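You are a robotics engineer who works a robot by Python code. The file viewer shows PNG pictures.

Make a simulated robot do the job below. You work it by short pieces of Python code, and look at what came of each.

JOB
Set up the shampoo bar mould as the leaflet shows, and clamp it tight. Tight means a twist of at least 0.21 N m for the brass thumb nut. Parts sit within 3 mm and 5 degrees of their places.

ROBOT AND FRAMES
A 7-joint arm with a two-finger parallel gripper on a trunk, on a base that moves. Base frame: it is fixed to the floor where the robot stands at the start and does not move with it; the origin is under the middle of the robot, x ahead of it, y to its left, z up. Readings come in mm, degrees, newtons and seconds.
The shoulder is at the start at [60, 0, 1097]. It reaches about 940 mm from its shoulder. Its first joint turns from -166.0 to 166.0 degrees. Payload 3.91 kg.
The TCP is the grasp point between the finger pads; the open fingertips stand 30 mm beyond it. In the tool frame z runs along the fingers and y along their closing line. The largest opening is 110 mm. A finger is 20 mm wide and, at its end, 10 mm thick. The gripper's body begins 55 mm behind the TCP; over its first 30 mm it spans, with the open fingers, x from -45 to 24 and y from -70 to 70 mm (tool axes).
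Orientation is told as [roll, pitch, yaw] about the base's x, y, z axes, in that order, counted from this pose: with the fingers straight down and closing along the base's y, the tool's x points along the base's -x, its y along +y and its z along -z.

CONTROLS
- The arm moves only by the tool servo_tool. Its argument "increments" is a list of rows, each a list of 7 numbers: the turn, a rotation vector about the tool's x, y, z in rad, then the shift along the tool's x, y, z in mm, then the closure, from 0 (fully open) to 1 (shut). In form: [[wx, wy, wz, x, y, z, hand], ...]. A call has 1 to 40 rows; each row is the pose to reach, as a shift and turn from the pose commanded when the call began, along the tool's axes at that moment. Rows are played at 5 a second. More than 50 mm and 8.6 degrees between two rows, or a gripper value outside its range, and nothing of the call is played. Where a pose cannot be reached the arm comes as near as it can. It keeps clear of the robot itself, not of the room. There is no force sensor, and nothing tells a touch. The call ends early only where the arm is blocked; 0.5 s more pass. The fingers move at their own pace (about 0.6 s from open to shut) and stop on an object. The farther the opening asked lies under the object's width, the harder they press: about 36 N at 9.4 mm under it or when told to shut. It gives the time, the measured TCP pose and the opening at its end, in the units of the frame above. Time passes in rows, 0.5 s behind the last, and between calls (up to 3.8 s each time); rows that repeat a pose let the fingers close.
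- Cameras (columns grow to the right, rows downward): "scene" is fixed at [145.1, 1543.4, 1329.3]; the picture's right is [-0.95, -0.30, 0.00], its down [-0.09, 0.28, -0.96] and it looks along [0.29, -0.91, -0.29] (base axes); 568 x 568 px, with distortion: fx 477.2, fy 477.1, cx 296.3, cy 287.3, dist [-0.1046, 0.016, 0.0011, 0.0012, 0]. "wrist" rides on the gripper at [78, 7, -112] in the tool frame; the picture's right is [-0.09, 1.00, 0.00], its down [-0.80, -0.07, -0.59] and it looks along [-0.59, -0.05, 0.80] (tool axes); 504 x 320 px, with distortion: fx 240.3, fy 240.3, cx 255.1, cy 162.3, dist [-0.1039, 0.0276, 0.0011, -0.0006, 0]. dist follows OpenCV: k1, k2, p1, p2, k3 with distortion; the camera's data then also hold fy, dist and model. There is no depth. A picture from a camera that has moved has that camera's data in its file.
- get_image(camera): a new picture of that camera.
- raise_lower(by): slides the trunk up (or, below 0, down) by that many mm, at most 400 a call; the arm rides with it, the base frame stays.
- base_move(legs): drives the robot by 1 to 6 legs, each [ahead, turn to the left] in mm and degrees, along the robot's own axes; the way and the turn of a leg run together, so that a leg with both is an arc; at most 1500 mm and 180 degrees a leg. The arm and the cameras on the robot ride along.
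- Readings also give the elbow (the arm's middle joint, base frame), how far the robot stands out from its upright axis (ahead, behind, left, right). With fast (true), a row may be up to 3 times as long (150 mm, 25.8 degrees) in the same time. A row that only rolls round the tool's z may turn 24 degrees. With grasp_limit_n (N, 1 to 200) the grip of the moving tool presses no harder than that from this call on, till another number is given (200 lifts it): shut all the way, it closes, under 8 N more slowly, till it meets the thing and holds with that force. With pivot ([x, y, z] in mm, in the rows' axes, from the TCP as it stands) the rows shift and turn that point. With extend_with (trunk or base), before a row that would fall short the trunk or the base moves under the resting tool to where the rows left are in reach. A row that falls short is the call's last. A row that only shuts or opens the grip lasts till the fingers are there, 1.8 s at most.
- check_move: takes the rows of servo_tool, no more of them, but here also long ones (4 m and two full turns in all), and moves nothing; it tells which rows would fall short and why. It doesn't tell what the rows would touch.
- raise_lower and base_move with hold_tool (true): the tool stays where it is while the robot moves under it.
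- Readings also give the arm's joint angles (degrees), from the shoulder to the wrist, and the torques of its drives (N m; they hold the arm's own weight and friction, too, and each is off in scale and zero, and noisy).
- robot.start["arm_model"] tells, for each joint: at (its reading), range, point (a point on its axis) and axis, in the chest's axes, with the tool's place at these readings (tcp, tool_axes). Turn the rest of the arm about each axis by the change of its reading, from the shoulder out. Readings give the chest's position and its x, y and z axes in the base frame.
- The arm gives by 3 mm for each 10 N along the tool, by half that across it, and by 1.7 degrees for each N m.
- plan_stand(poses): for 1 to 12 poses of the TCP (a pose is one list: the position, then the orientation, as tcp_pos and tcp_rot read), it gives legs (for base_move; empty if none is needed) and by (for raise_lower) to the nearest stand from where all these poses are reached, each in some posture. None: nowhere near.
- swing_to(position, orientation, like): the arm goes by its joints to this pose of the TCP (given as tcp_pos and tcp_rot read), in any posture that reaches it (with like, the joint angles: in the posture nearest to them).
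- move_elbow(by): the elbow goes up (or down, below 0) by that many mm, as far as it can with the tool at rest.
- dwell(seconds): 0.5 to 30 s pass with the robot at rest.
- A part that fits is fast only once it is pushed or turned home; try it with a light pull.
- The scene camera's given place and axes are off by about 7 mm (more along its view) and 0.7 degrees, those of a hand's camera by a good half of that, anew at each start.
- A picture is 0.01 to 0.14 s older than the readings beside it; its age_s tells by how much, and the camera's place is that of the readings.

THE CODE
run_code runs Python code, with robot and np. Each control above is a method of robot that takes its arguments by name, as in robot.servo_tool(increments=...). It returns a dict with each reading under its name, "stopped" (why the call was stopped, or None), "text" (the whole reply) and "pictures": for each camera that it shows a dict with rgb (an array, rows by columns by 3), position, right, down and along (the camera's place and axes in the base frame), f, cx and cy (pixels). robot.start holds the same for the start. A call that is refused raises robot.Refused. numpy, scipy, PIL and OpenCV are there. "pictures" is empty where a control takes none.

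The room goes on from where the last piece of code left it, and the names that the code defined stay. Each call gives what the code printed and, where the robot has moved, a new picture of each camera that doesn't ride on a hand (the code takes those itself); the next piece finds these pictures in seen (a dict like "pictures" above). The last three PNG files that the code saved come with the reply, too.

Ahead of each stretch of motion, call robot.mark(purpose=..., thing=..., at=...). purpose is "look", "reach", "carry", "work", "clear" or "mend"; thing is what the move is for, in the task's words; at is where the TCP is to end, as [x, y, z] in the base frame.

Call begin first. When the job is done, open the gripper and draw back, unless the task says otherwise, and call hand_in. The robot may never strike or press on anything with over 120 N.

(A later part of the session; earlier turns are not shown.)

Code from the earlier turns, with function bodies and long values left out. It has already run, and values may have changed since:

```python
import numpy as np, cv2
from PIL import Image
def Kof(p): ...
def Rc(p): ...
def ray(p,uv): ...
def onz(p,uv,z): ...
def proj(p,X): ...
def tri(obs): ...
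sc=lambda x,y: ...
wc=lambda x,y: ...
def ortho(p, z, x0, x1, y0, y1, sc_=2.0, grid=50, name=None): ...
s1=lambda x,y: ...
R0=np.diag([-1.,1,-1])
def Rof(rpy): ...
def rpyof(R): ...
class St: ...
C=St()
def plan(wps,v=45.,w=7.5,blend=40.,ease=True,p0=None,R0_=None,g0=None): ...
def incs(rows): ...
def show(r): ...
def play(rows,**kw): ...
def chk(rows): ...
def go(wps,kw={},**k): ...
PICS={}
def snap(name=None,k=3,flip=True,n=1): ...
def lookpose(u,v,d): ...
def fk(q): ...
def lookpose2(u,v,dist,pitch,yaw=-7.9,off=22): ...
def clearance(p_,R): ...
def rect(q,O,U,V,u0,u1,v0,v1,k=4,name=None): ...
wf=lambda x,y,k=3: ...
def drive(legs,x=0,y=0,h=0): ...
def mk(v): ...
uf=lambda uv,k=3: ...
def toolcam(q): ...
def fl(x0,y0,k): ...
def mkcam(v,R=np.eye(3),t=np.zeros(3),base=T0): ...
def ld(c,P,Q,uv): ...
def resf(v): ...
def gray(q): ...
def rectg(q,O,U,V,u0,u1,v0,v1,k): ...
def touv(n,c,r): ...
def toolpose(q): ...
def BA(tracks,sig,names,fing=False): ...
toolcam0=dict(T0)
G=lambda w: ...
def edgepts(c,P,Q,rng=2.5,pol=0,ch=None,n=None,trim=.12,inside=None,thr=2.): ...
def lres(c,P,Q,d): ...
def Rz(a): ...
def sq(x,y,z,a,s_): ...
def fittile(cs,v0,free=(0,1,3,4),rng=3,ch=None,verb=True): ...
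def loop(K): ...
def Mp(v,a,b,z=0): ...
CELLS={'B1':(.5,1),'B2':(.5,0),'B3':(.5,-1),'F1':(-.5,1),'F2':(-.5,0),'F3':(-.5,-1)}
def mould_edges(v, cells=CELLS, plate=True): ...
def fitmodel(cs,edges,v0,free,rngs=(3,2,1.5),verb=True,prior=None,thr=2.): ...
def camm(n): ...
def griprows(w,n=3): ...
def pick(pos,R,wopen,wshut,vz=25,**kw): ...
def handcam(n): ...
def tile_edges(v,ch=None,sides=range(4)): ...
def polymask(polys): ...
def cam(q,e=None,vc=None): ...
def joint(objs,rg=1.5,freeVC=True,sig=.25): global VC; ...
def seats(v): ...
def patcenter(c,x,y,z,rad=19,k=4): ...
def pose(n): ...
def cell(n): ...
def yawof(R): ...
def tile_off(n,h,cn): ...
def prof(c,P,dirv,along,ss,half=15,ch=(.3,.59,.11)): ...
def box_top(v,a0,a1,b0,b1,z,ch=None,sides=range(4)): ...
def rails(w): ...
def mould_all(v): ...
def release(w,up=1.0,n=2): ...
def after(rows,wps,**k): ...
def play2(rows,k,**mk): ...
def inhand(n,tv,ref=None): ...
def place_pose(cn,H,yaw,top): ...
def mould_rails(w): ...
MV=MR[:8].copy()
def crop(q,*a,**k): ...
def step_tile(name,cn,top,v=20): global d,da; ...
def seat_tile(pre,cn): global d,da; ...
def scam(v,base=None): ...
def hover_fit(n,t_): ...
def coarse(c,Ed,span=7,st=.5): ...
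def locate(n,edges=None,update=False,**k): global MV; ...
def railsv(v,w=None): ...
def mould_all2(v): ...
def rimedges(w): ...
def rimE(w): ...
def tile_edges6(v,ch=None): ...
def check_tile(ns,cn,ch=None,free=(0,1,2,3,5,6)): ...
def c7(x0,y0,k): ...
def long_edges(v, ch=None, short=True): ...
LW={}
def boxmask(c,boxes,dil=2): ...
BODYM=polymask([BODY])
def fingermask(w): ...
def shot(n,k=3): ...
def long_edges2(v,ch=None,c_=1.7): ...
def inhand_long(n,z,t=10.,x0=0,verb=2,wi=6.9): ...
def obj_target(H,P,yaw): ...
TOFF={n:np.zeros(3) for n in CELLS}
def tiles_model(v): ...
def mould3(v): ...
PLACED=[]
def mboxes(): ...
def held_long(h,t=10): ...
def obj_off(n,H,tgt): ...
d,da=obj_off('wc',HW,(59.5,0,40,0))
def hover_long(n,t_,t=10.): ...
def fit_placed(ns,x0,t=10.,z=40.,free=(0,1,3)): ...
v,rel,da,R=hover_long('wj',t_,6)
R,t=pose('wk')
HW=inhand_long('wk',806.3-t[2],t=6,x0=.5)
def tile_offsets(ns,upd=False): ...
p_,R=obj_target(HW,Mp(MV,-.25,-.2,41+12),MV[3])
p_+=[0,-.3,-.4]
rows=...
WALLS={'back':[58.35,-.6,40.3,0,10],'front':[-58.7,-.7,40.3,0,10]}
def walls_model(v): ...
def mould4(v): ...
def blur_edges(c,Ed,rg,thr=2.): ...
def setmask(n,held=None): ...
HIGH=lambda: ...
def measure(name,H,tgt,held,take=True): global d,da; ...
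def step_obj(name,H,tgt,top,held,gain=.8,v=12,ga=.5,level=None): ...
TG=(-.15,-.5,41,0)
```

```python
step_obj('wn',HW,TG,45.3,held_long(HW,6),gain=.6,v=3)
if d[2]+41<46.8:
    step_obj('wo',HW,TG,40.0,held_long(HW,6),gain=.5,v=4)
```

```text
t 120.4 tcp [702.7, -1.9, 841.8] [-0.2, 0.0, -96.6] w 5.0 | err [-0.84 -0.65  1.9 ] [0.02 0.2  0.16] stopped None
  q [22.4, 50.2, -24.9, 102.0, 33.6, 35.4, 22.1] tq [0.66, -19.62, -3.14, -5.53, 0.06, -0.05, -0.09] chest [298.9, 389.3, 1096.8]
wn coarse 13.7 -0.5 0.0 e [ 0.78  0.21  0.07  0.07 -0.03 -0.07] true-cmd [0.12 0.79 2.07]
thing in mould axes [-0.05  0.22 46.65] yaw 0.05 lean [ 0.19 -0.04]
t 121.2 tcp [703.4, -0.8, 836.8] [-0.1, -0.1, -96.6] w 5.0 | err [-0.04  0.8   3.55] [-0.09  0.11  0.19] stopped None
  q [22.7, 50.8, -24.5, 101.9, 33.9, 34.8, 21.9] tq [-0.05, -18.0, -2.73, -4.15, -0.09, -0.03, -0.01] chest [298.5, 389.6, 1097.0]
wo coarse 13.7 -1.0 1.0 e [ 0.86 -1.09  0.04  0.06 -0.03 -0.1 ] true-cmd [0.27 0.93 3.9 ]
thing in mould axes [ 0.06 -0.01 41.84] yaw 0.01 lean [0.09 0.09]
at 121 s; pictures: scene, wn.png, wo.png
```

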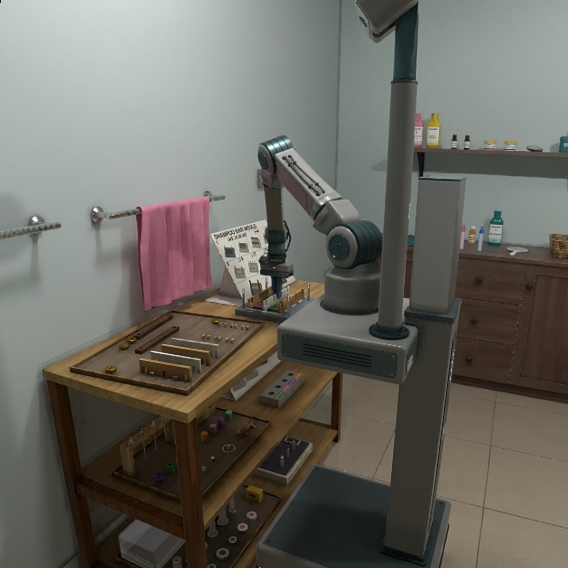

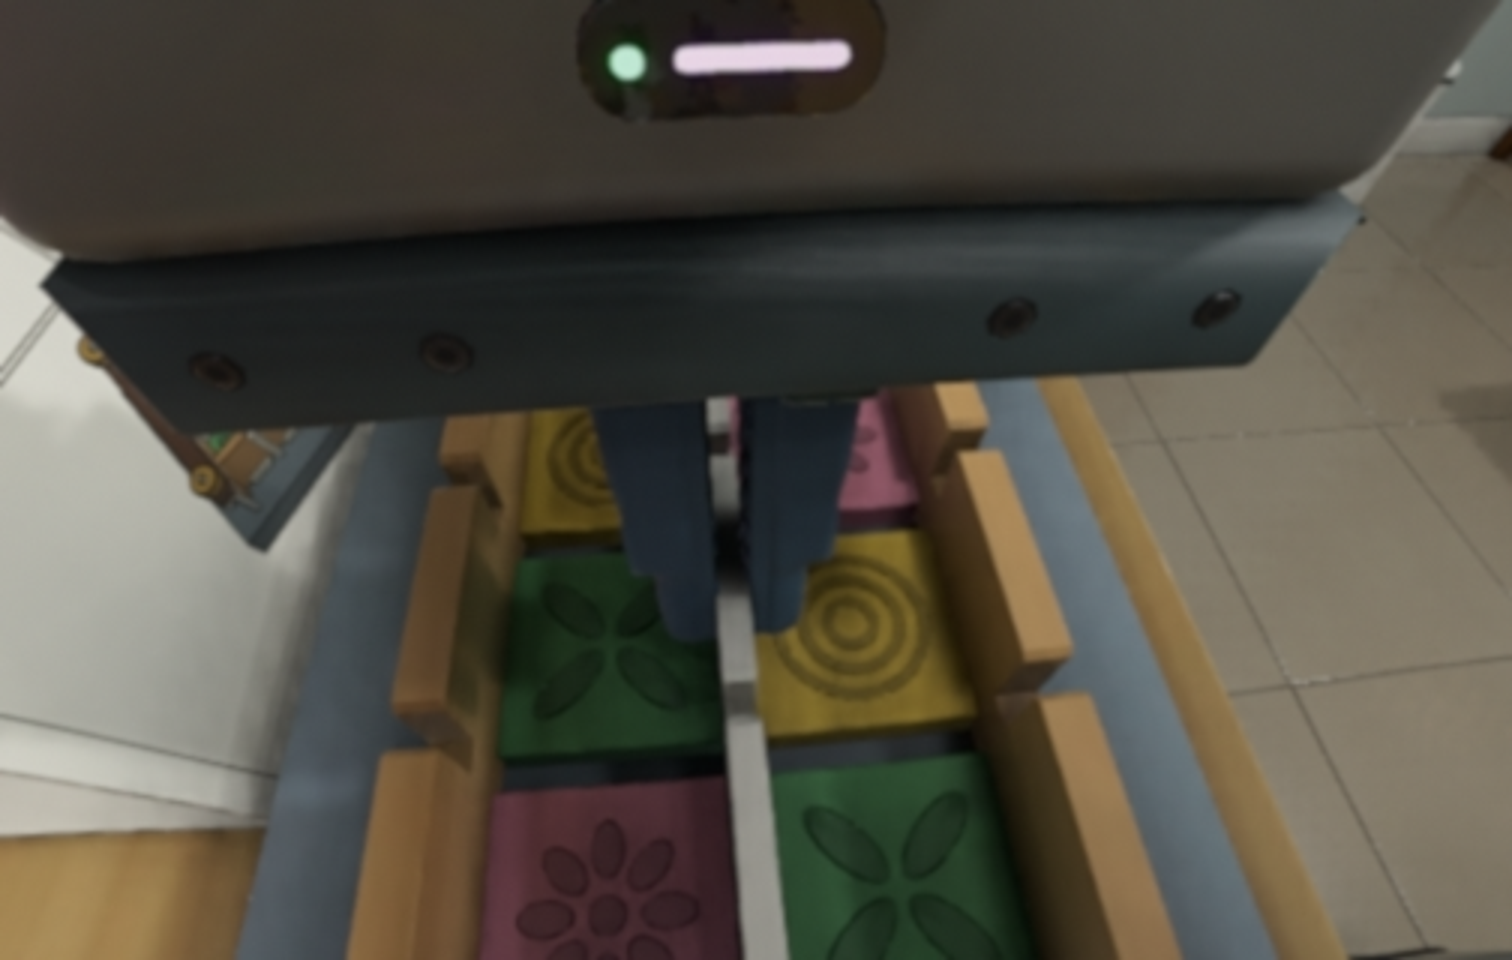

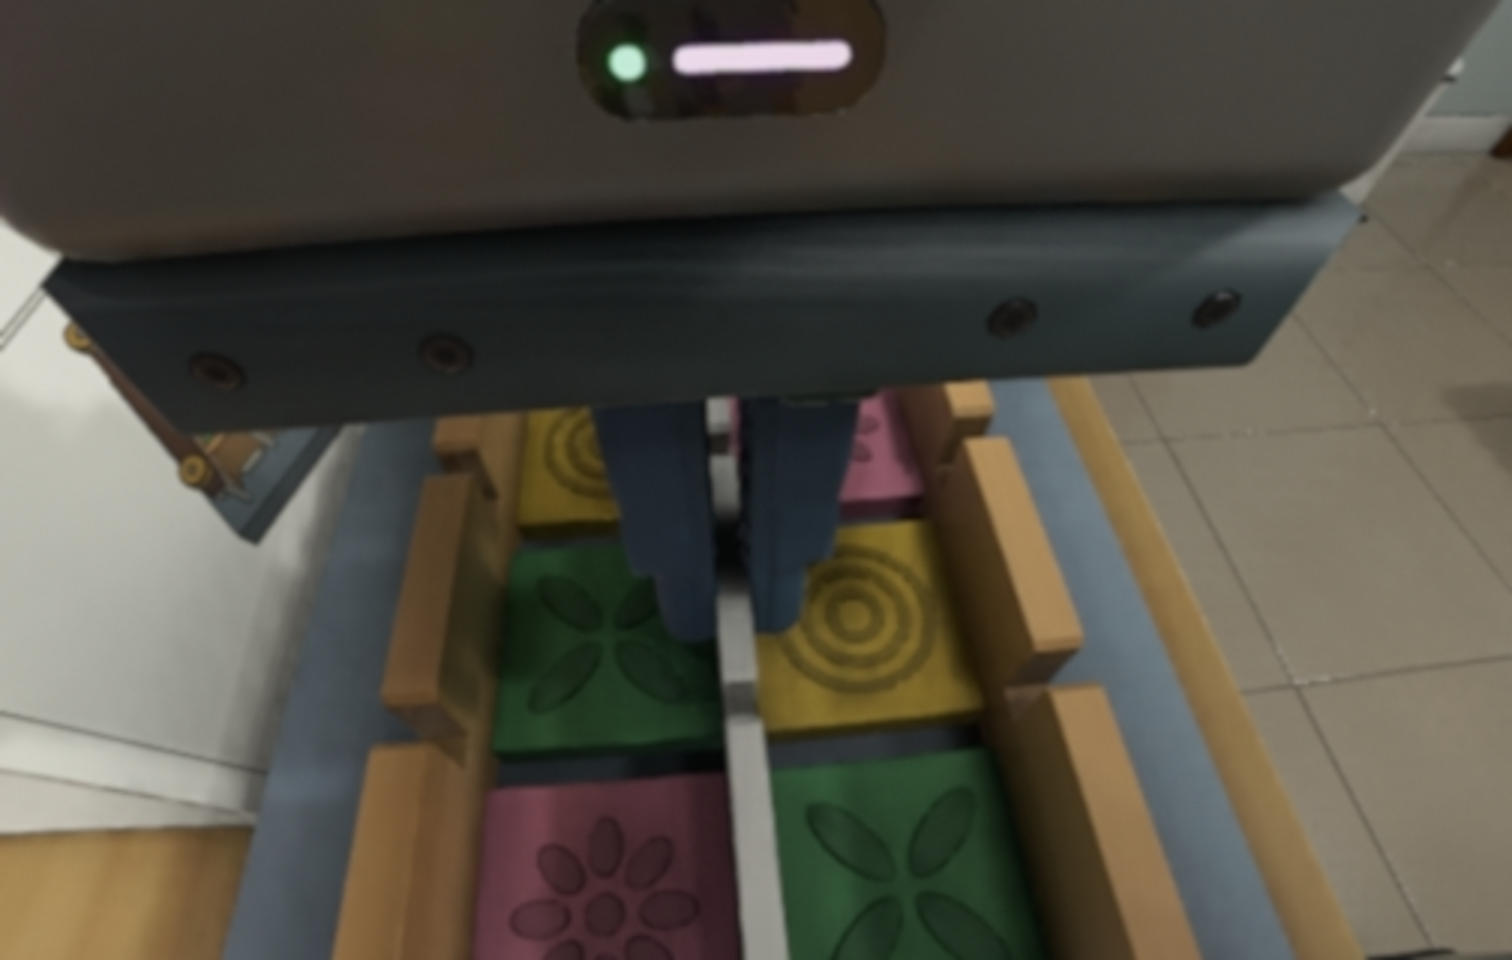

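```python
def cross_edges(v,ch=None):
    # v: x,y,ztop,yaw,t,half length (along the frame's x)
    t,hl=v[4:6]
    return box_top(v,-hl,hl,-t/2,t/2,0,ch,sides=(1,3))+box_top(v,-hl,hl,-t/2,t/2,0,ch,sides=(0,2))
for n in('g2a','g2b','y2a','y2b'): PICS[n]['fm']=fingermask(PICS[n]['w']+.7);PICS[n]['mask']=PICS[n]['fm']
cs_=[cam('g2a'),cam('g2b')]
print(tri([(cs_[0],wf(1058,441)),(cs_[1],wf(1130,368))]),tri([(cs_[0],wf(992,619)),(cs_[1],wf(1037,548))]),tri([(cs_[0],wf(893,861)),(cs_[1],wf(932,827))]))
CW={}
for n,y,t in(('w1',514.5,10),('d2',564.5,6),('w2',614.5,10),('d1',465,6)):
    try: CW[n]=fitmodel(cs_,cross_edges,[781,y,806.3,-.5,t+.2,74],(0,1,3,4),rngs=(6,4,2,1.5),verb=2,thr=3)
    except Exception as e_: print(n,e_)
v=CW['w1'];ex,ey=Rz(v[3])[:,0],Rz(v[3])[:,1]
ims=[]
for n,k in(('g2a','w1'),('g2b','w1'),('g2a','d2'),('g2b','d2')):
    v=CW[k];ex,ey=Rz(v[3])[:,0],Rz(v[3])[:,1]
    im=rect(cam(n),v[:3]+ey*(v[4]-.2)/2,-ex,np.array([0,0,1.]),-85,65,-46,4,8);im=np.ascontiguousarray((255*(im/255.)**.55).astype('u1'))
    for x in range(-80,65,10): cv2.line(im,((x+85)*8,0),((x+85)*8,14),(0,255,255),1);cv2.putText(im,str(-x),((x+85)*8+2,26),0,.45,(0,255,255),1)
    for z in range(-40,1,10): cv2.line(im,(0,(4-z)*8),(14,(4-z)*8),(0,255,255),1)
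    ims.append(im)
Image.fromarray(np.vstack(ims)).save('c.png')
```

```text
(array([855.58, 516.9 , 814.39]), [array([-3.1, -2.8]), array([3.7, 3.2])]) (array([857.2 , 556.11, 802.89]), [array([0.1, 0.1]), array([-0.1, -0.1])]) (array([858.79, 607.49, 810.21]), [array([0., 0.]), array([-0. , -0.1])])
fit [783.8  512.46 806.3   -0.47  10.09  74.  ] mad 0.07 326
[(0, 1, 4, 0.01), (0, 2, 80, -0.06), (0, 3, 76, 0.04), (1, 2, 88, 0.07), (1, 3, 78, -0.08)]
fit [784.31 562.14 806.3   -0.54   6.03  74.  ] mad 0.04 586
[(0, 1, 3, 0.28), (0, 2, 120, -0.03), (0, 3, 112, 0.05), (1, 1, 3, -0.17), (1, 2, 186, 0.02), (1, 3, 162, -0.04)]
fit [782.42 965.37 806.3   -0.49 716.83  74.  ] mad 0.03 228
[(0, 1, 1, 0.0), (0, 3, 26, 0.13), (1, 3, 201, -0.02)]
fit [837.99 462.33 806.3   -0.67   6.47  74.  ] mad 0.08 92
[(0, 0, 1, -0.0), (0, 2, 25, -0.08), (0, 3, 19, 0.05), (1, 2, 24, 0.09), (1, 3, 23, -0.06)]
at 121 s; pictures: c.png
```

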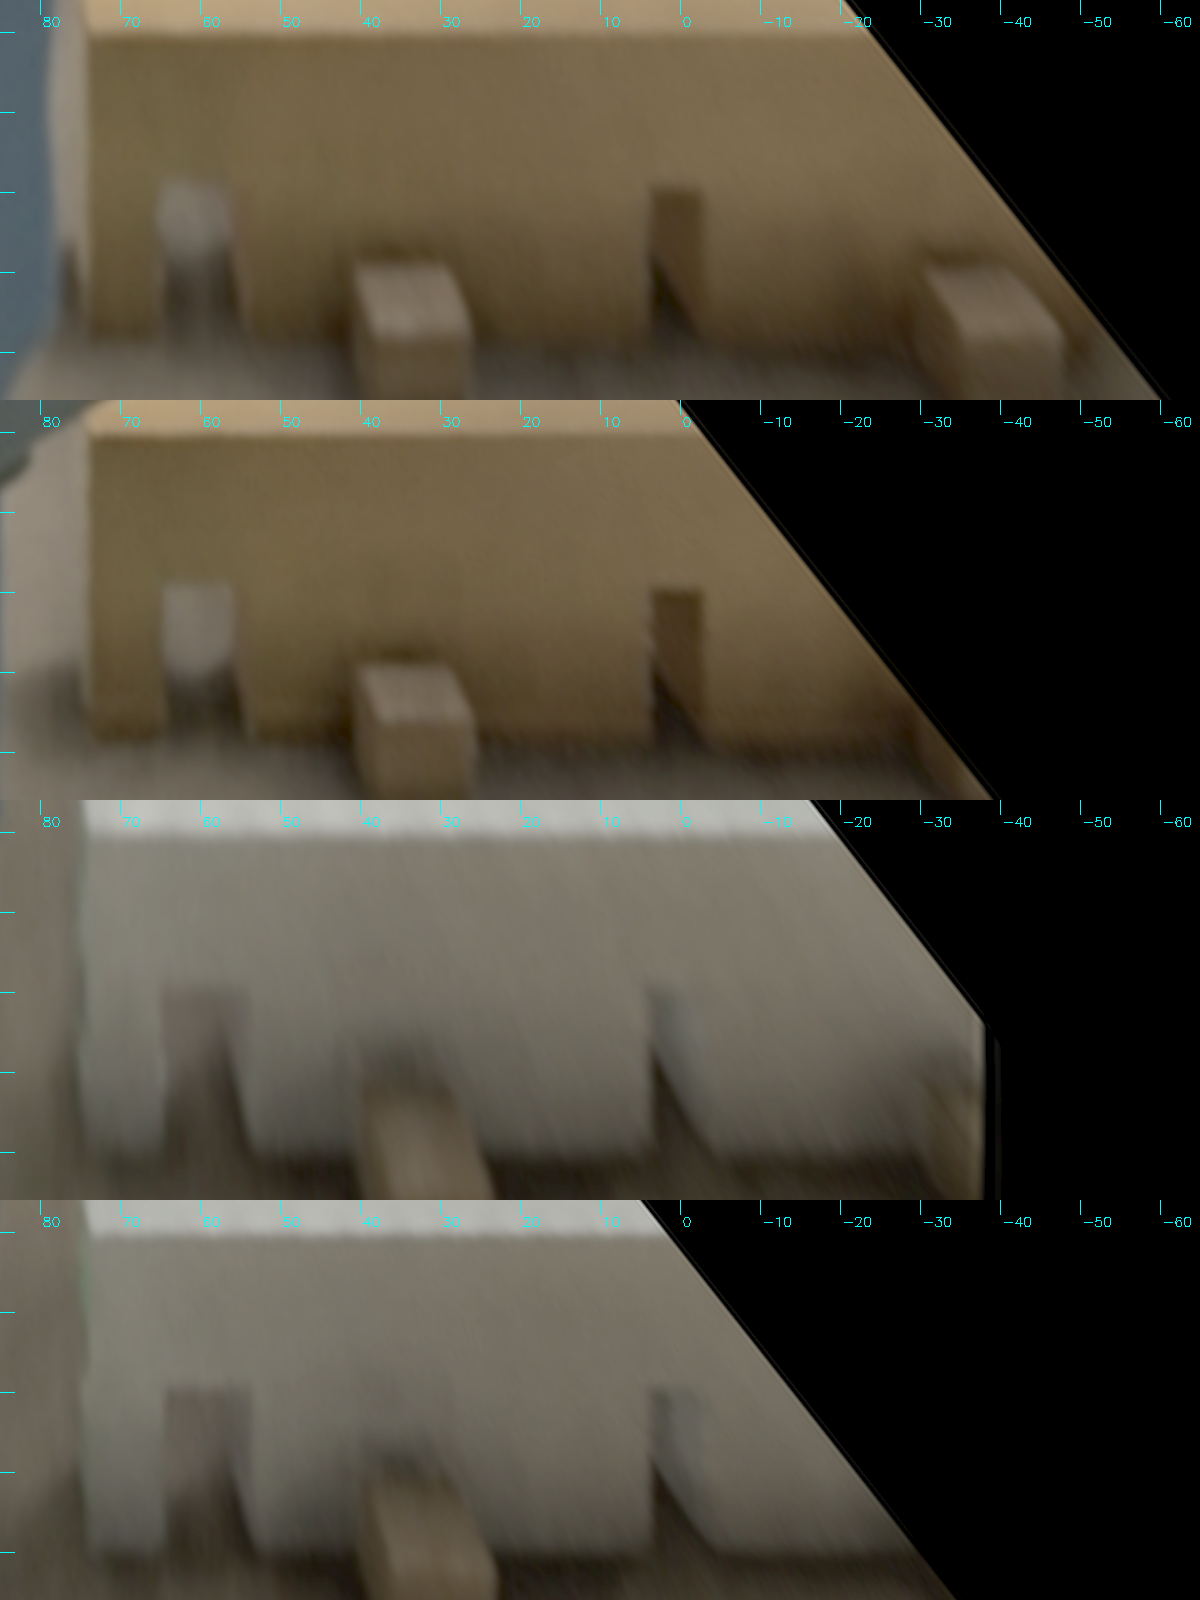

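```python
HLC=73.9
def long_edges2(v,ch=None,c_=1.7):
    t,hl,wi,so,wo=v[4:9];hl=102.5;so=87.5;pi=28.54;E=[]
    segs=[(-hl,-so-wo/2),(-so+wo/2,-pi-wi/2),(-pi+wi/2,pi-wi/2),(pi+wi/2,so-wo/2),(so+wo/2,hl)]
    for k,(b0,b1) in enumerate(segs):
        E+=box_top(v,-t/2,t/2,b0+1,b1-1,0,ch,sides=(1,3))
        E+=box_top(v,-t/2,t/2,b0,b1,0 if k==4 else -c_,ch,sides=(0,))+box_top(v,-t/2,t/2,b0,b1,0 if k==0 else -c_,ch,sides=(2,))
    return E
print(fit_placed(['wo'],0,6,40.3))
CW['w2']=np.array([784.8,612,806.3,-.5,10.1,74]);CW['d1']=np.array([783.3,462.3,806.3,-.55,6.1,74])
robot.mark(purpose='clear',thing='long divider',at=(C.p+[0,0,70]).tolist())
p1=C.p+[0,0,2.5]
rows=[(p1,C.R,C.g)]+[(p1,C.R,G(20))]*2
t_=CW['w1'];Rp=Rof([0,0,t_[3]]);g_=t_[:3]+Rz(t_[3])@[-28,0,0]
rows=after(rows,[(p1+[0,0,30],None,None,25),(p1+[3,12,66],None,None),([745,380,900],Rof([0,0,-15]),G(26)),([g_[0],g_[1],880],Rp,None),([g_[0],g_[1],850],Rp,None,25)])
robot.mark(purpose='reach',thing='end wall',at=[g_[0],g_[1],821])
chk(rows);play(rows)
PLACED.append(((0,0,20),(3,102.5,20)));WALLS['white']=[0,-.3,40.3,0,6]
def hover_cross(n,t_,t):
    shot(n)
    v=fitmodel([cam(n)],cross_edges,[*t_[:2],806.3,t_[3],t+.2,HLC],(0,1,3,4),verb=2,thr=3,rngs=(4,3,2,1.5))
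    R,tt=pose(n);rel=R0@R.T@(v[:3]-tt);da=v[3]-yawof(R);print(rel,da);return v,rel,da,R
v,rel,da,R=hover_cross('ea',t_,10)
```

```text
placed [ 0.09 -0.55 40.3 ] yaw 0.11
[ 0.09 -0.55 40.3 ]
every row is in reach
t 126.2 tcp [754.9, 514.8, 851.4] [0.0, 0.1, -0.7] w 24.4 | err [-0.9   2.11  1.4 ] [ 0.    0.1  -0.23] stopped None
  q [-29.6, 38.0, -5.0, 122.2, 9.3, 20.2, 10.4] tq [1.01, -16.13, -0.05, -4.28, 0.0, -0.05, -0.13] chest [298.2, 391.0, 1095.5]
fit [780.68 512.49 806.3   -0.65  10.24  73.9 ] mad 0.1 111
[(0, 0, 3, 0.0), (0, 2, 54, -0.0), (0, 3, 54, -0.0)]
[ 26.19  -1.12 -45.32] 0.09996934226876808
at 126 s; pictures: scene, ea.png
```

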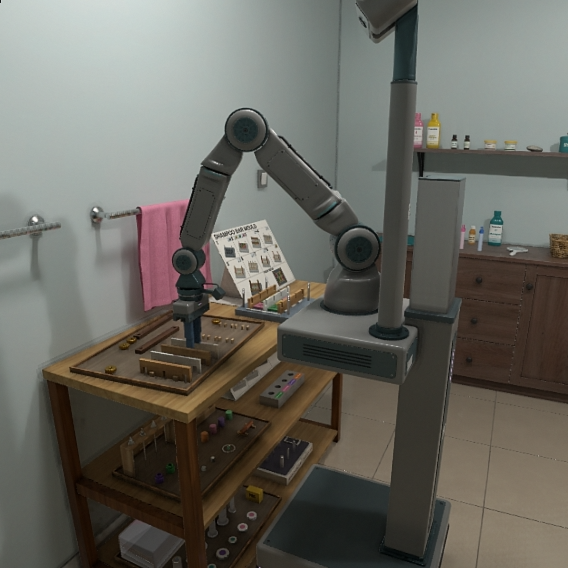

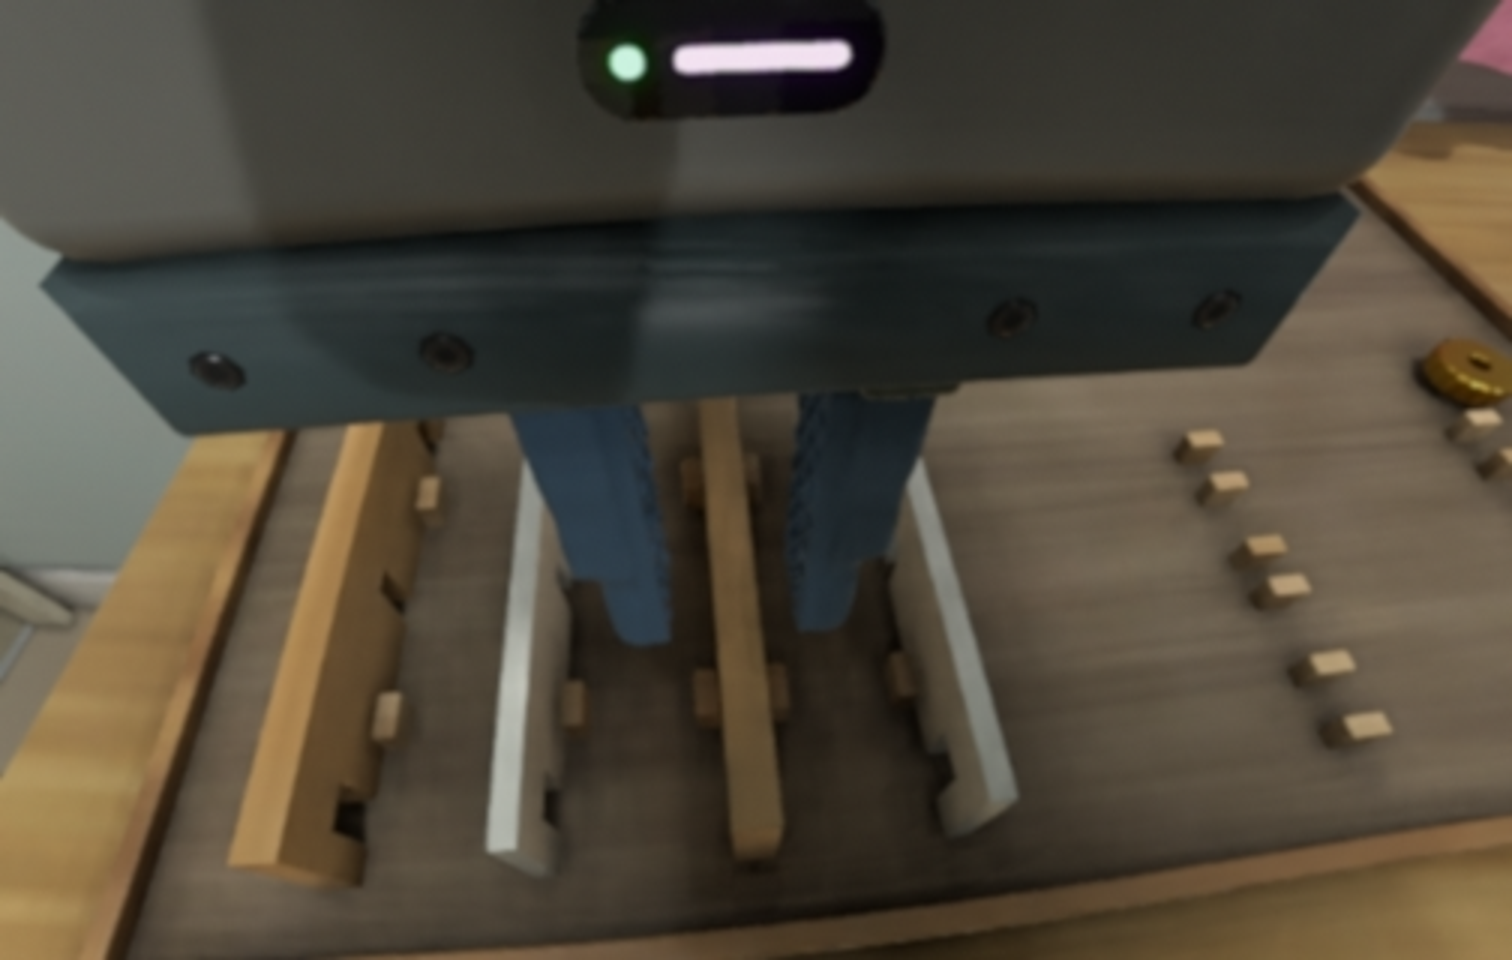

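```python
def cross_edges(v,ch=None):
    t,hl=v[4:6]
    return box_top(v,-hl,hl,-t/2,t/2,0,ch,sides=(1,3))+box_top(v,-hl,hl,-t/2,t/2,0,ch,sides=(0,2))
def endprof(c,v,ch=(.3,.59,.11)):
    ex,ey=Rz(v[3])[:,0],Rz(v[3])[:,1];ss=np.arange(-9,5.1,.5)
    pr=prof(c,v[:3]-ex*HLC,ex,ey,ss,v[4]/2-1.5,ch);print(ss);print(pr.round(0));g=np.gradient(pr);print(g.round(1))
v[0]=783.8;endprof(cam('ea'),v)
R,tt=pose('ea');rel=R0@R.T@(v[:3]-tt)
pick(C.p+R@R0@np.array([(rel[0]-28)*.7,(rel[1]-.25)*.8,rel[2]+15]),C.R,24,0,vz=15)
shot('eb');assert 8<C.last['grip_width']<11
R,t=pose('eb');k_=R0@R.T@(v[:3]-t);print('kin',k_)
hc=handcam('eb');hc['mask']=BODYM
HC=fitmodel([hc],lambda v:cross_edges(v)[2:],[k_[0],.25,k_[2],0,10.1,HLC],(1,3,4),verb=2,thr=3)
endprof(hc,HC)
crop('eb',600,600,900,900,12,'c.png',[e[:2] for e in cross_edges(HC)]+[(e[0]-[0,0,40],e[1]-[0,0,40]) for e in cross_edges(HC)[:1]],c=hc,gam=.6);
```

```text
[-9.  -8.5 -8.  -7.5 -7.  -6.5 -6.  -5.5 -5.  -4.5 -4.  -3.5 -3.  -2.5 -2.  -1.5 -1.  -0.5  0.   0.5  1.   1.5  2.   2.5  3.   3.5  4.   4.5  5. ]
[30. 30. 29. 26. 23. 22. 23. 25. 30. 37. 44. 50. 56. 62. 68. 72. 74. 76. 77. 76. 76. 77. 77. 78. 78. 78. 78. 78. 78.]
[ 0.1 -0.5 -2.1 -3.1 -2.   0.1  1.6  3.5  6.2  7.1  6.2  6.1  6.3  5.8  4.8  3.4  2.3  1.2 -0.1 -0.3  0.4  0.6  0.3  0.2  0.1 -0.1 -0.1 -0.1 -0.1]
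t 128.1 tcp [757.4, 512.7, 821.1] [0.0, 0.1, -0.7] w 8.7 | err [0.75 1.09 1.42] [ 0.    0.1  -0.23] stopped None
  q [-28.3, 42.6, -3.9, 121.2, 9.7, 16.5, 9.8] tq [0.59, -17.06, -0.06, -3.77, -0.05, 0.01, -0.11] chest [298.2, 390.9, 1095.5]
kin [ 26.93   0.4  -14.21]
fit [ 26.93   0.13 -14.21  -0.1    9.94  73.9 ] mad 0.15 65
[(0, 0, 31, 0.02), (0, 1, 34, -0.02)]
[-9.  -8.5 -8.  -7.5 -7.  -6.5 -6.  -5.5 -5.  -4.5 -4.  -3.5 -3.  -2.5 -2.  -1.5 -1.  -0.5  0.   0.5  1.   1.5  2.   2.5  3.   3.5  4.   4.5  5. ]
[32. 32. 32. 29. 26. 23. 23. 25. 31. 39. 47. 54. 62. 69. 74. 77. 79. 81. 83. 83. 80. 79. 79. 79. 79. 79. 79. 78. 78.]
[-0.  -0.1 -1.3 -2.8 -2.9 -1.4  0.9  4.1  7.   7.6  7.5  7.9  7.4  5.6  3.7  2.5  2.2  2.   0.8 -1.1 -1.6 -0.7 -0.1  0.  -0.  -0.1 -0.3 -0.5 -0.5]
at 128 s; pictures: scene, eb.png, c.png
```

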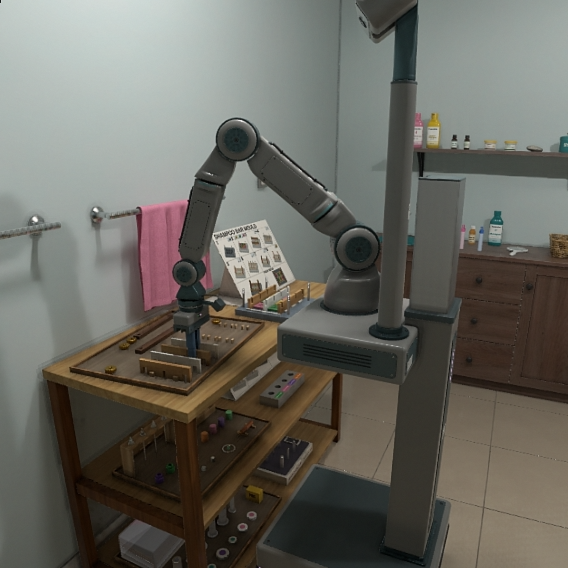

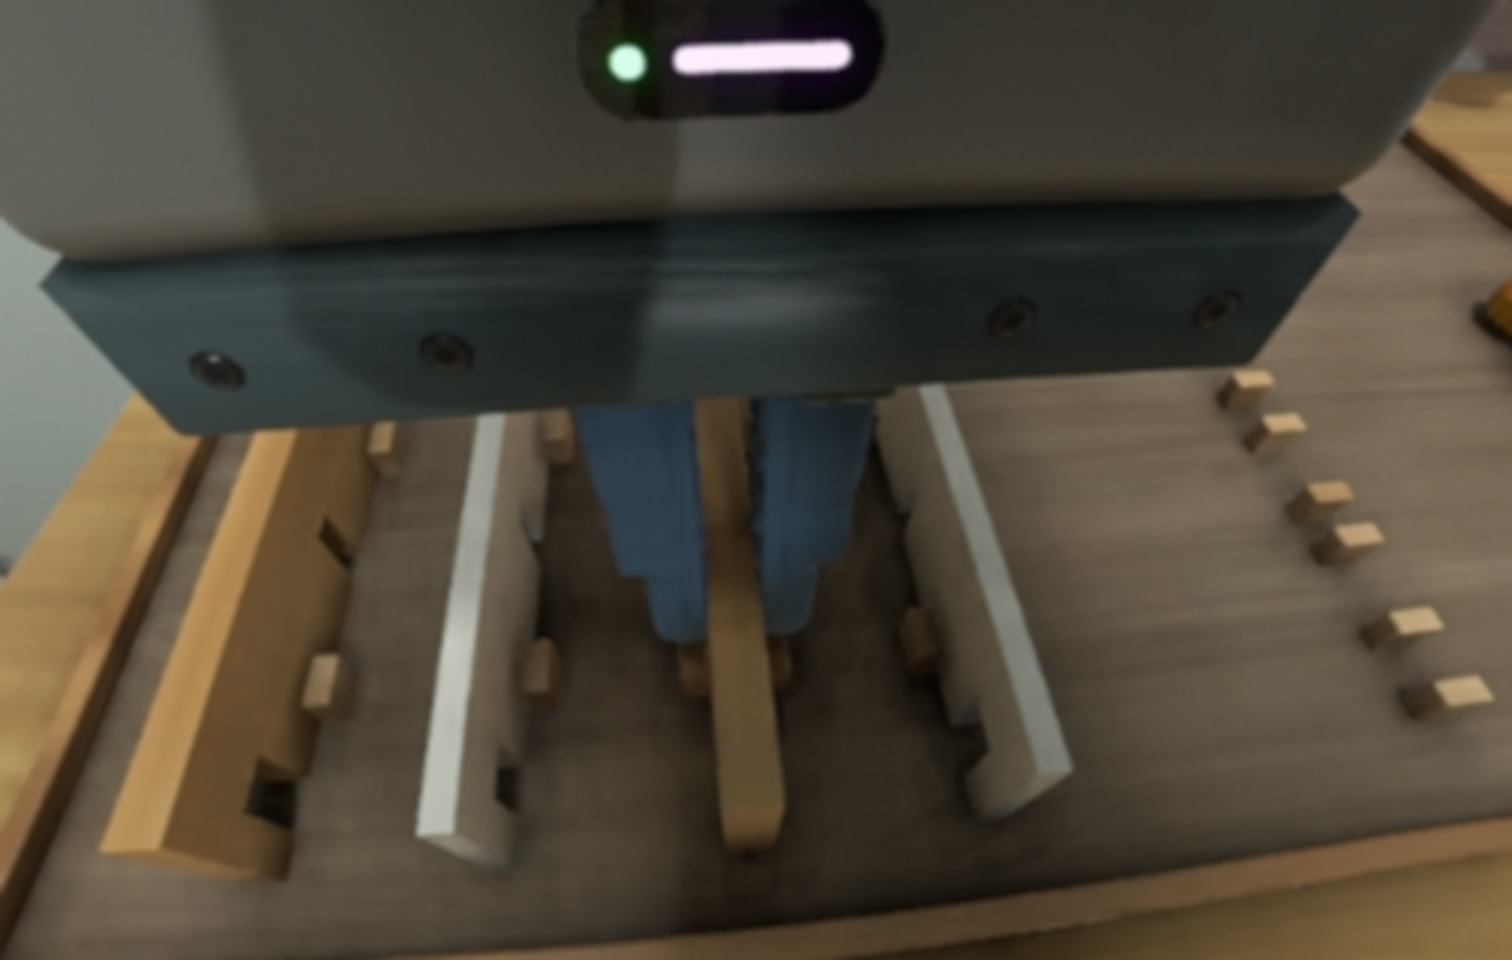

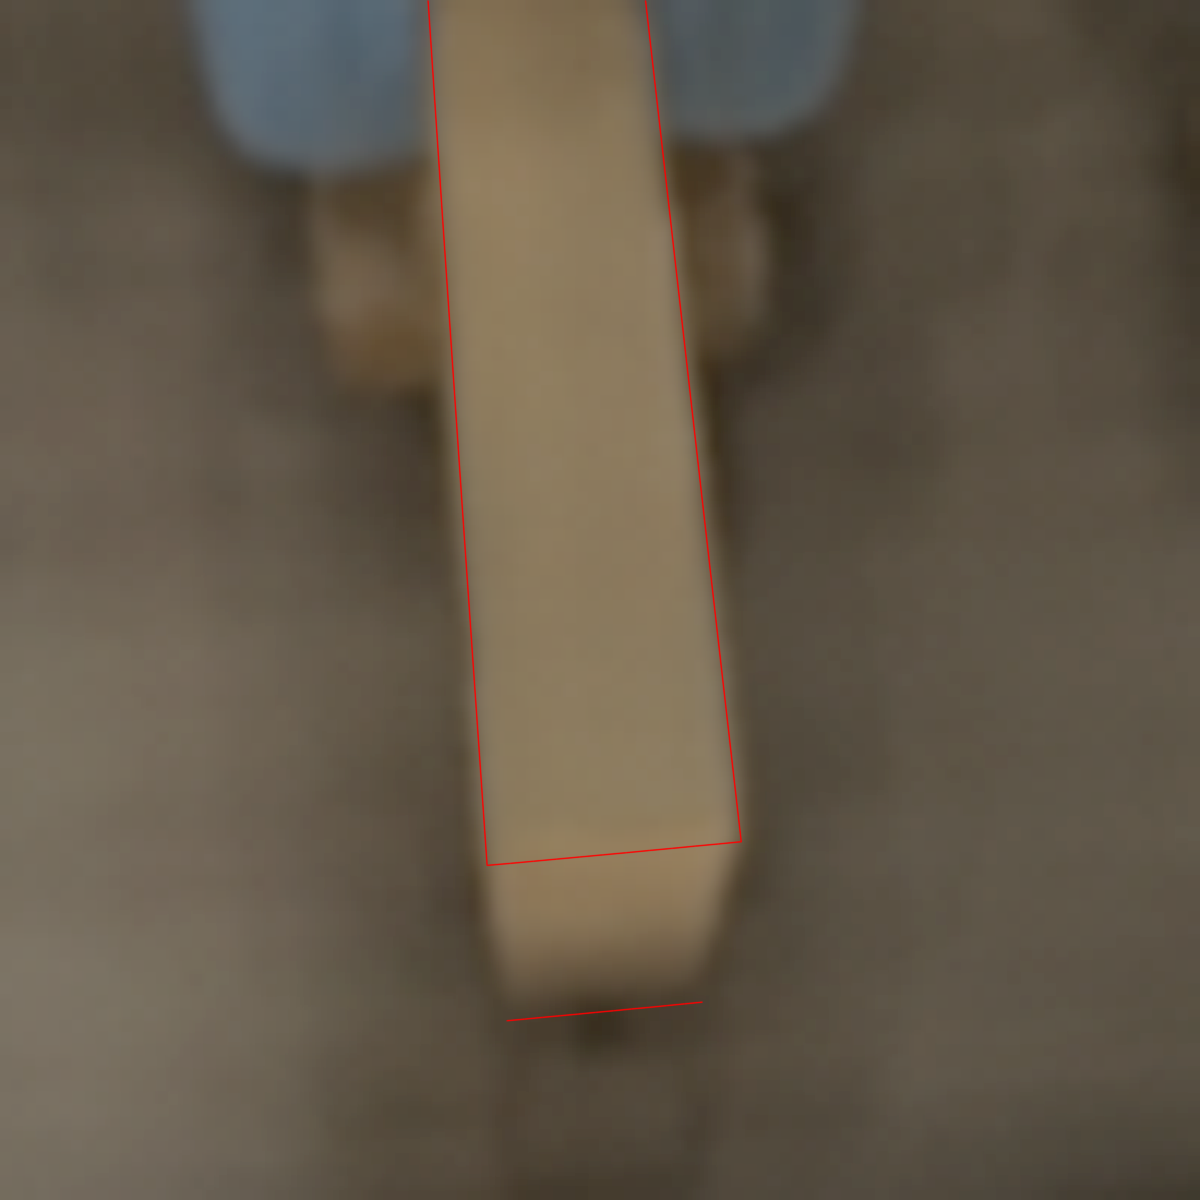

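```python
HC[0]=27.65;HC[1]=.18;HC[3]=-.1;HC[2]=-14.8
def held_cross(h,t=10): return [(h[:3]-[0,0,20],Rz(h[3]),(74,t/2,20))]
TG=(-.15,87.6,40.3,0)
p_,R=obj_target(HC,Mp(MV,TG[0],TG[1],85),MV[3]);p_+=[0,-.5,-.8];print(p_,rpyof(R))
robot.mark(purpose='carry',thing='end wall',at=(p_-[0,0,44]).tolist())
rows=plan([(C.p+[0,0,25],None,None,20),(C.p+[0,-4,80],None,None),([p_[0]+15,p_[1]+130,926],R,None),([p_[0],p_[1]+3,924],R,None),(p_,R,None,15)])
chk(rows);play(rows)
measure('ec',HC,TG,held_cross(HC))
endprof(handcam('ec'),HC)
crop('ec',250,360,1512,960,3,'c.png',[e[:2] for e in mould4(MV)],gam=.7);
```

```text
[686.75  88.39 879.95] [ 0.    0.   -6.77]
every row is in reach
t 132.0 tcp [688.5, 90.1, 881.1] [0.2, -0.1, -6.8] w 8.7 | err [1.75 1.71 1.15] [ 0.19 -0.12 -0.03] stopped None
  q [29.0, 35.8, -6.8, 118.1, 9.2, 26.5, -43.2] tq [-0.25, -16.15, -0.59, -5.12, -0.11, 0.07, -0.06] chest [298.1, 390.5, 1095.9]
ec coarse 14.8 1.5 0.5 e [-1.17 -0.85  0.42  0.07 -0.01 -0.08] true-cmd [0.14 0.25 1.45]
thing in mould axes [ 0.05 87.37 85.71] yaw -0.12 lean [-0.13 -0.21]
[-9.  -8.5 -8.  -7.5 -7.  -6.5 -6.  -5.5 -5.  -4.5 -4.  -3.5 -3.  -2.5 -2.  -1.5 -1.  -0.5  0.   0.5  1.   1.5  2.   2.5  3.   3.5  4.   4.5  5. ]
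[ 50.  48.  46.  46.  45.  45.  50.  62.  69.  73.  82.  95. 103. 106. 107. 108. 109. 111. 114. 114. 111. 110. 109. 107. 107. 106. 107. 107. 107.]
[-2.  -1.9 -1.  -0.2 -0.2  2.4  8.3  9.5  5.7  6.6 11.  10.4  5.6  2.   0.9  0.9  1.6  2.3  1.4 -1.1 -2.  -1.4 -1.2 -1.  -0.5 -0.1  0.1  0.1  0.1]
at 132 s; pictures: scene, ec.png, c.png
```

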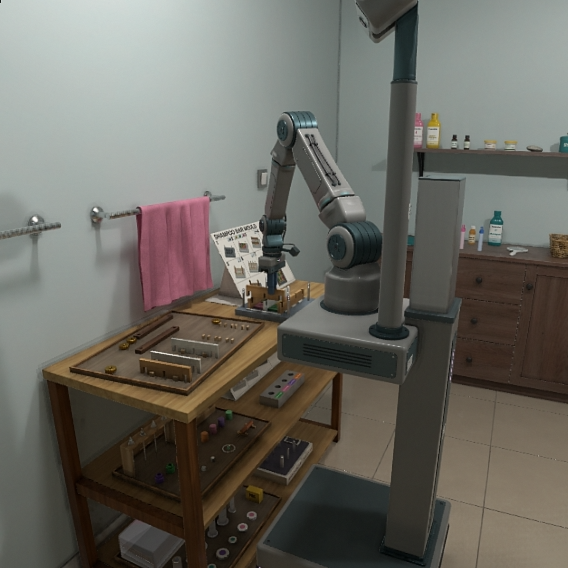

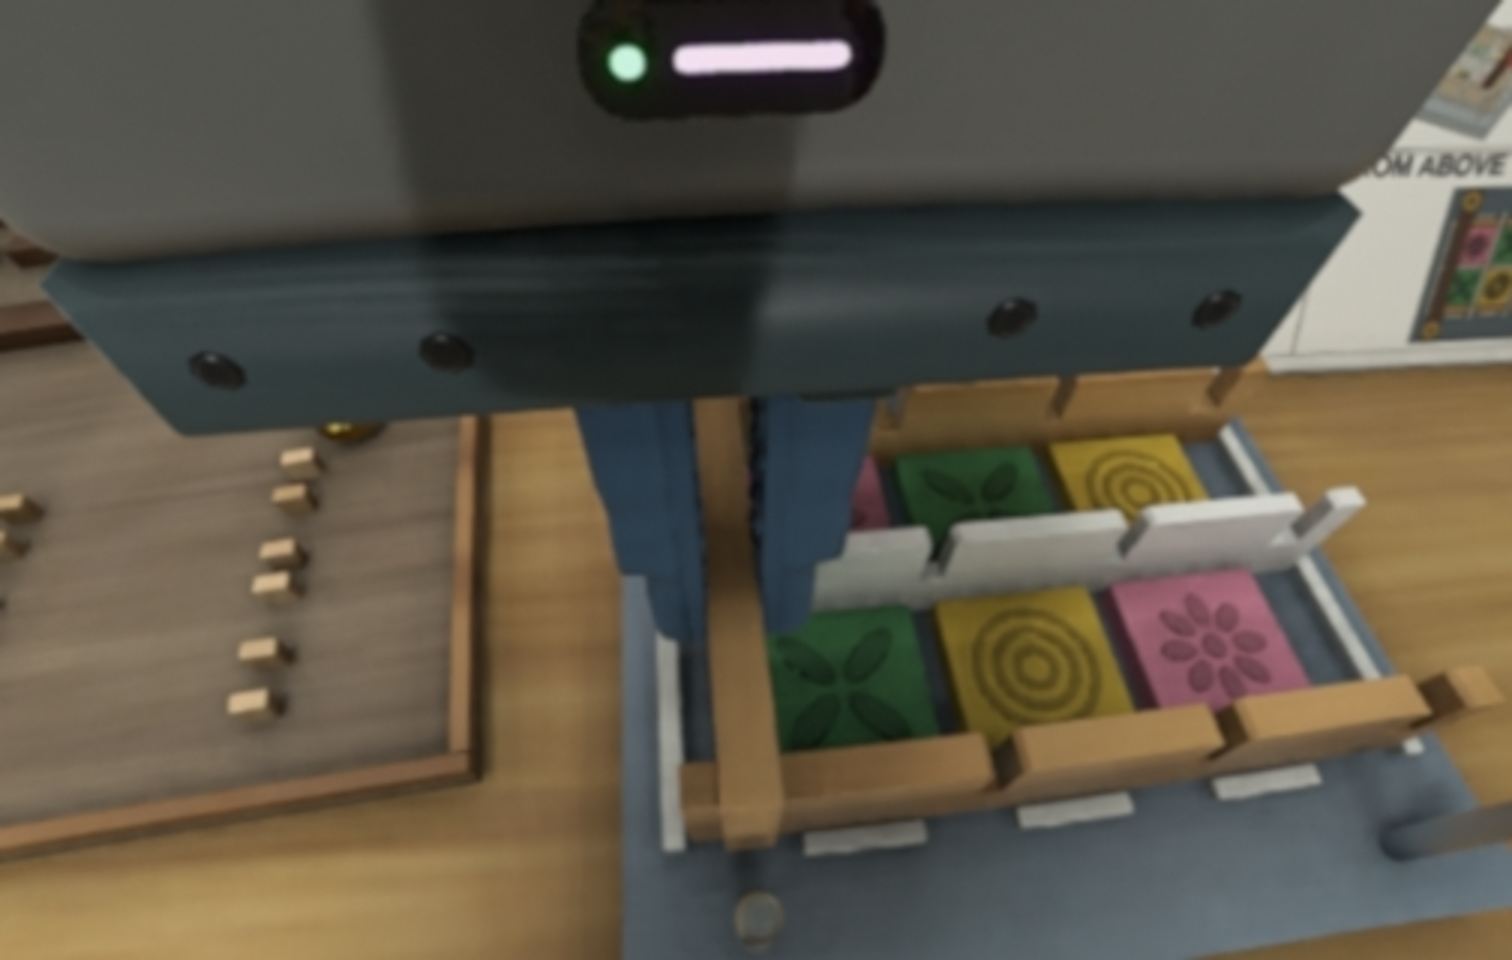

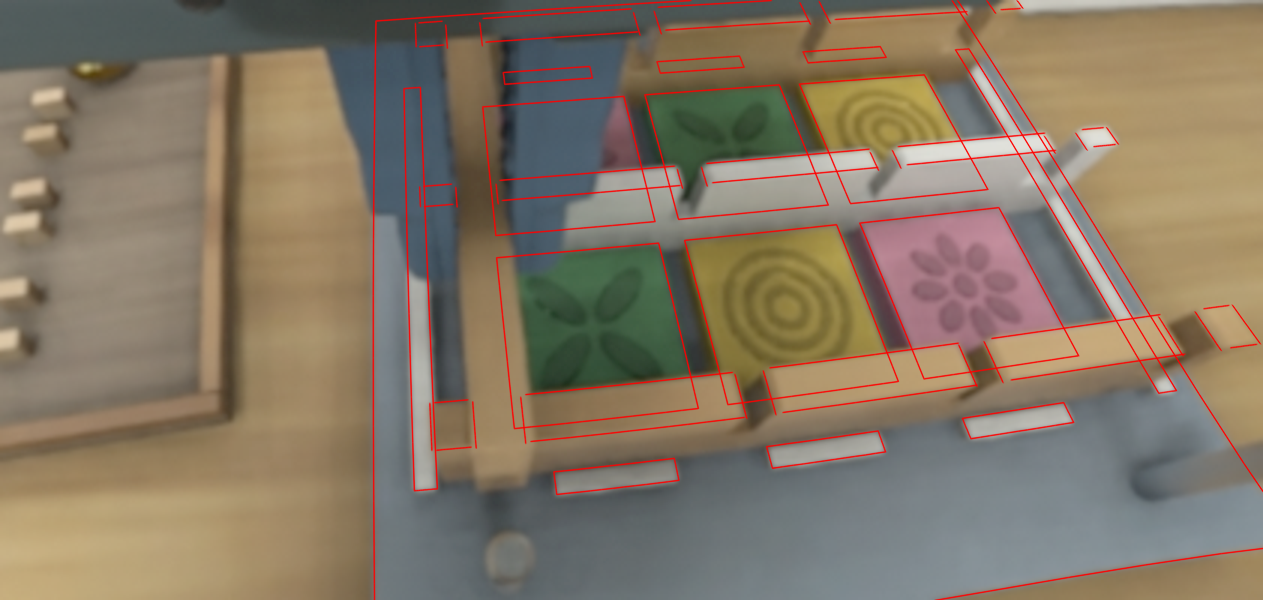

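```python
step_obj('ed',HC,TG,63,held_cross(HC),gain=.6,v=12)
if abs(d[0])<.8 and abs(d[1])<.9:
    step_obj('ee',HC,TG,54,held_cross(HC),gain=.6,v=4)
```

```text
t 133.0 tcp [686.5, 88.7, 859.8] [0.2, -0.1, -6.8] w 8.7 | err [-0.14  0.19  2.57] [ 0.19 -0.12 -0.09] stopped None
  q [29.8, 38.8, -6.0, 118.0, 9.7, 23.6, -43.7] tq [0.92, -17.75, -0.64, -4.86, -0.11, 0.01, -0.09] chest [298.3, 390.6, 1095.9]
ed coarse 14.7 0.5 -0.5 e [-0.59 -0.02 -0.91  0.1  -0.01 -0.04] true-cmd [-0.17  0.16  1.92]
thing in mould axes [-0.37 87.36 63.47] yaw -0.11 lean [-0.13 -0.24]
t 134.1 tcp [687.0, 89.2, 849.5] [0.2, -0.1, -6.8] w 8.7 | err [0.21 0.59 1.74] [ 0.19 -0.12 -0.14] stopped None
  q [30.0, 40.0, -5.7, 117.9, 9.8, 22.4, -43.7] tq [0.13, -17.2, -0.43, -4.73, -0.03, -0.07, -0.07] chest [298.1, 390.7, 1095.9]
ee coarse 15.0 0.5 -0.5 e [ 0.21  0.11 -0.5   0.11  0.02 -0.13] true-cmd [-0.18  0.76  1.87]
thing in mould axes [-0.34 88.03 53.91] yaw -0.2 lean [-0.04 -0.22]
at 134 s; pictures: scene, ed.png, ee.png
```

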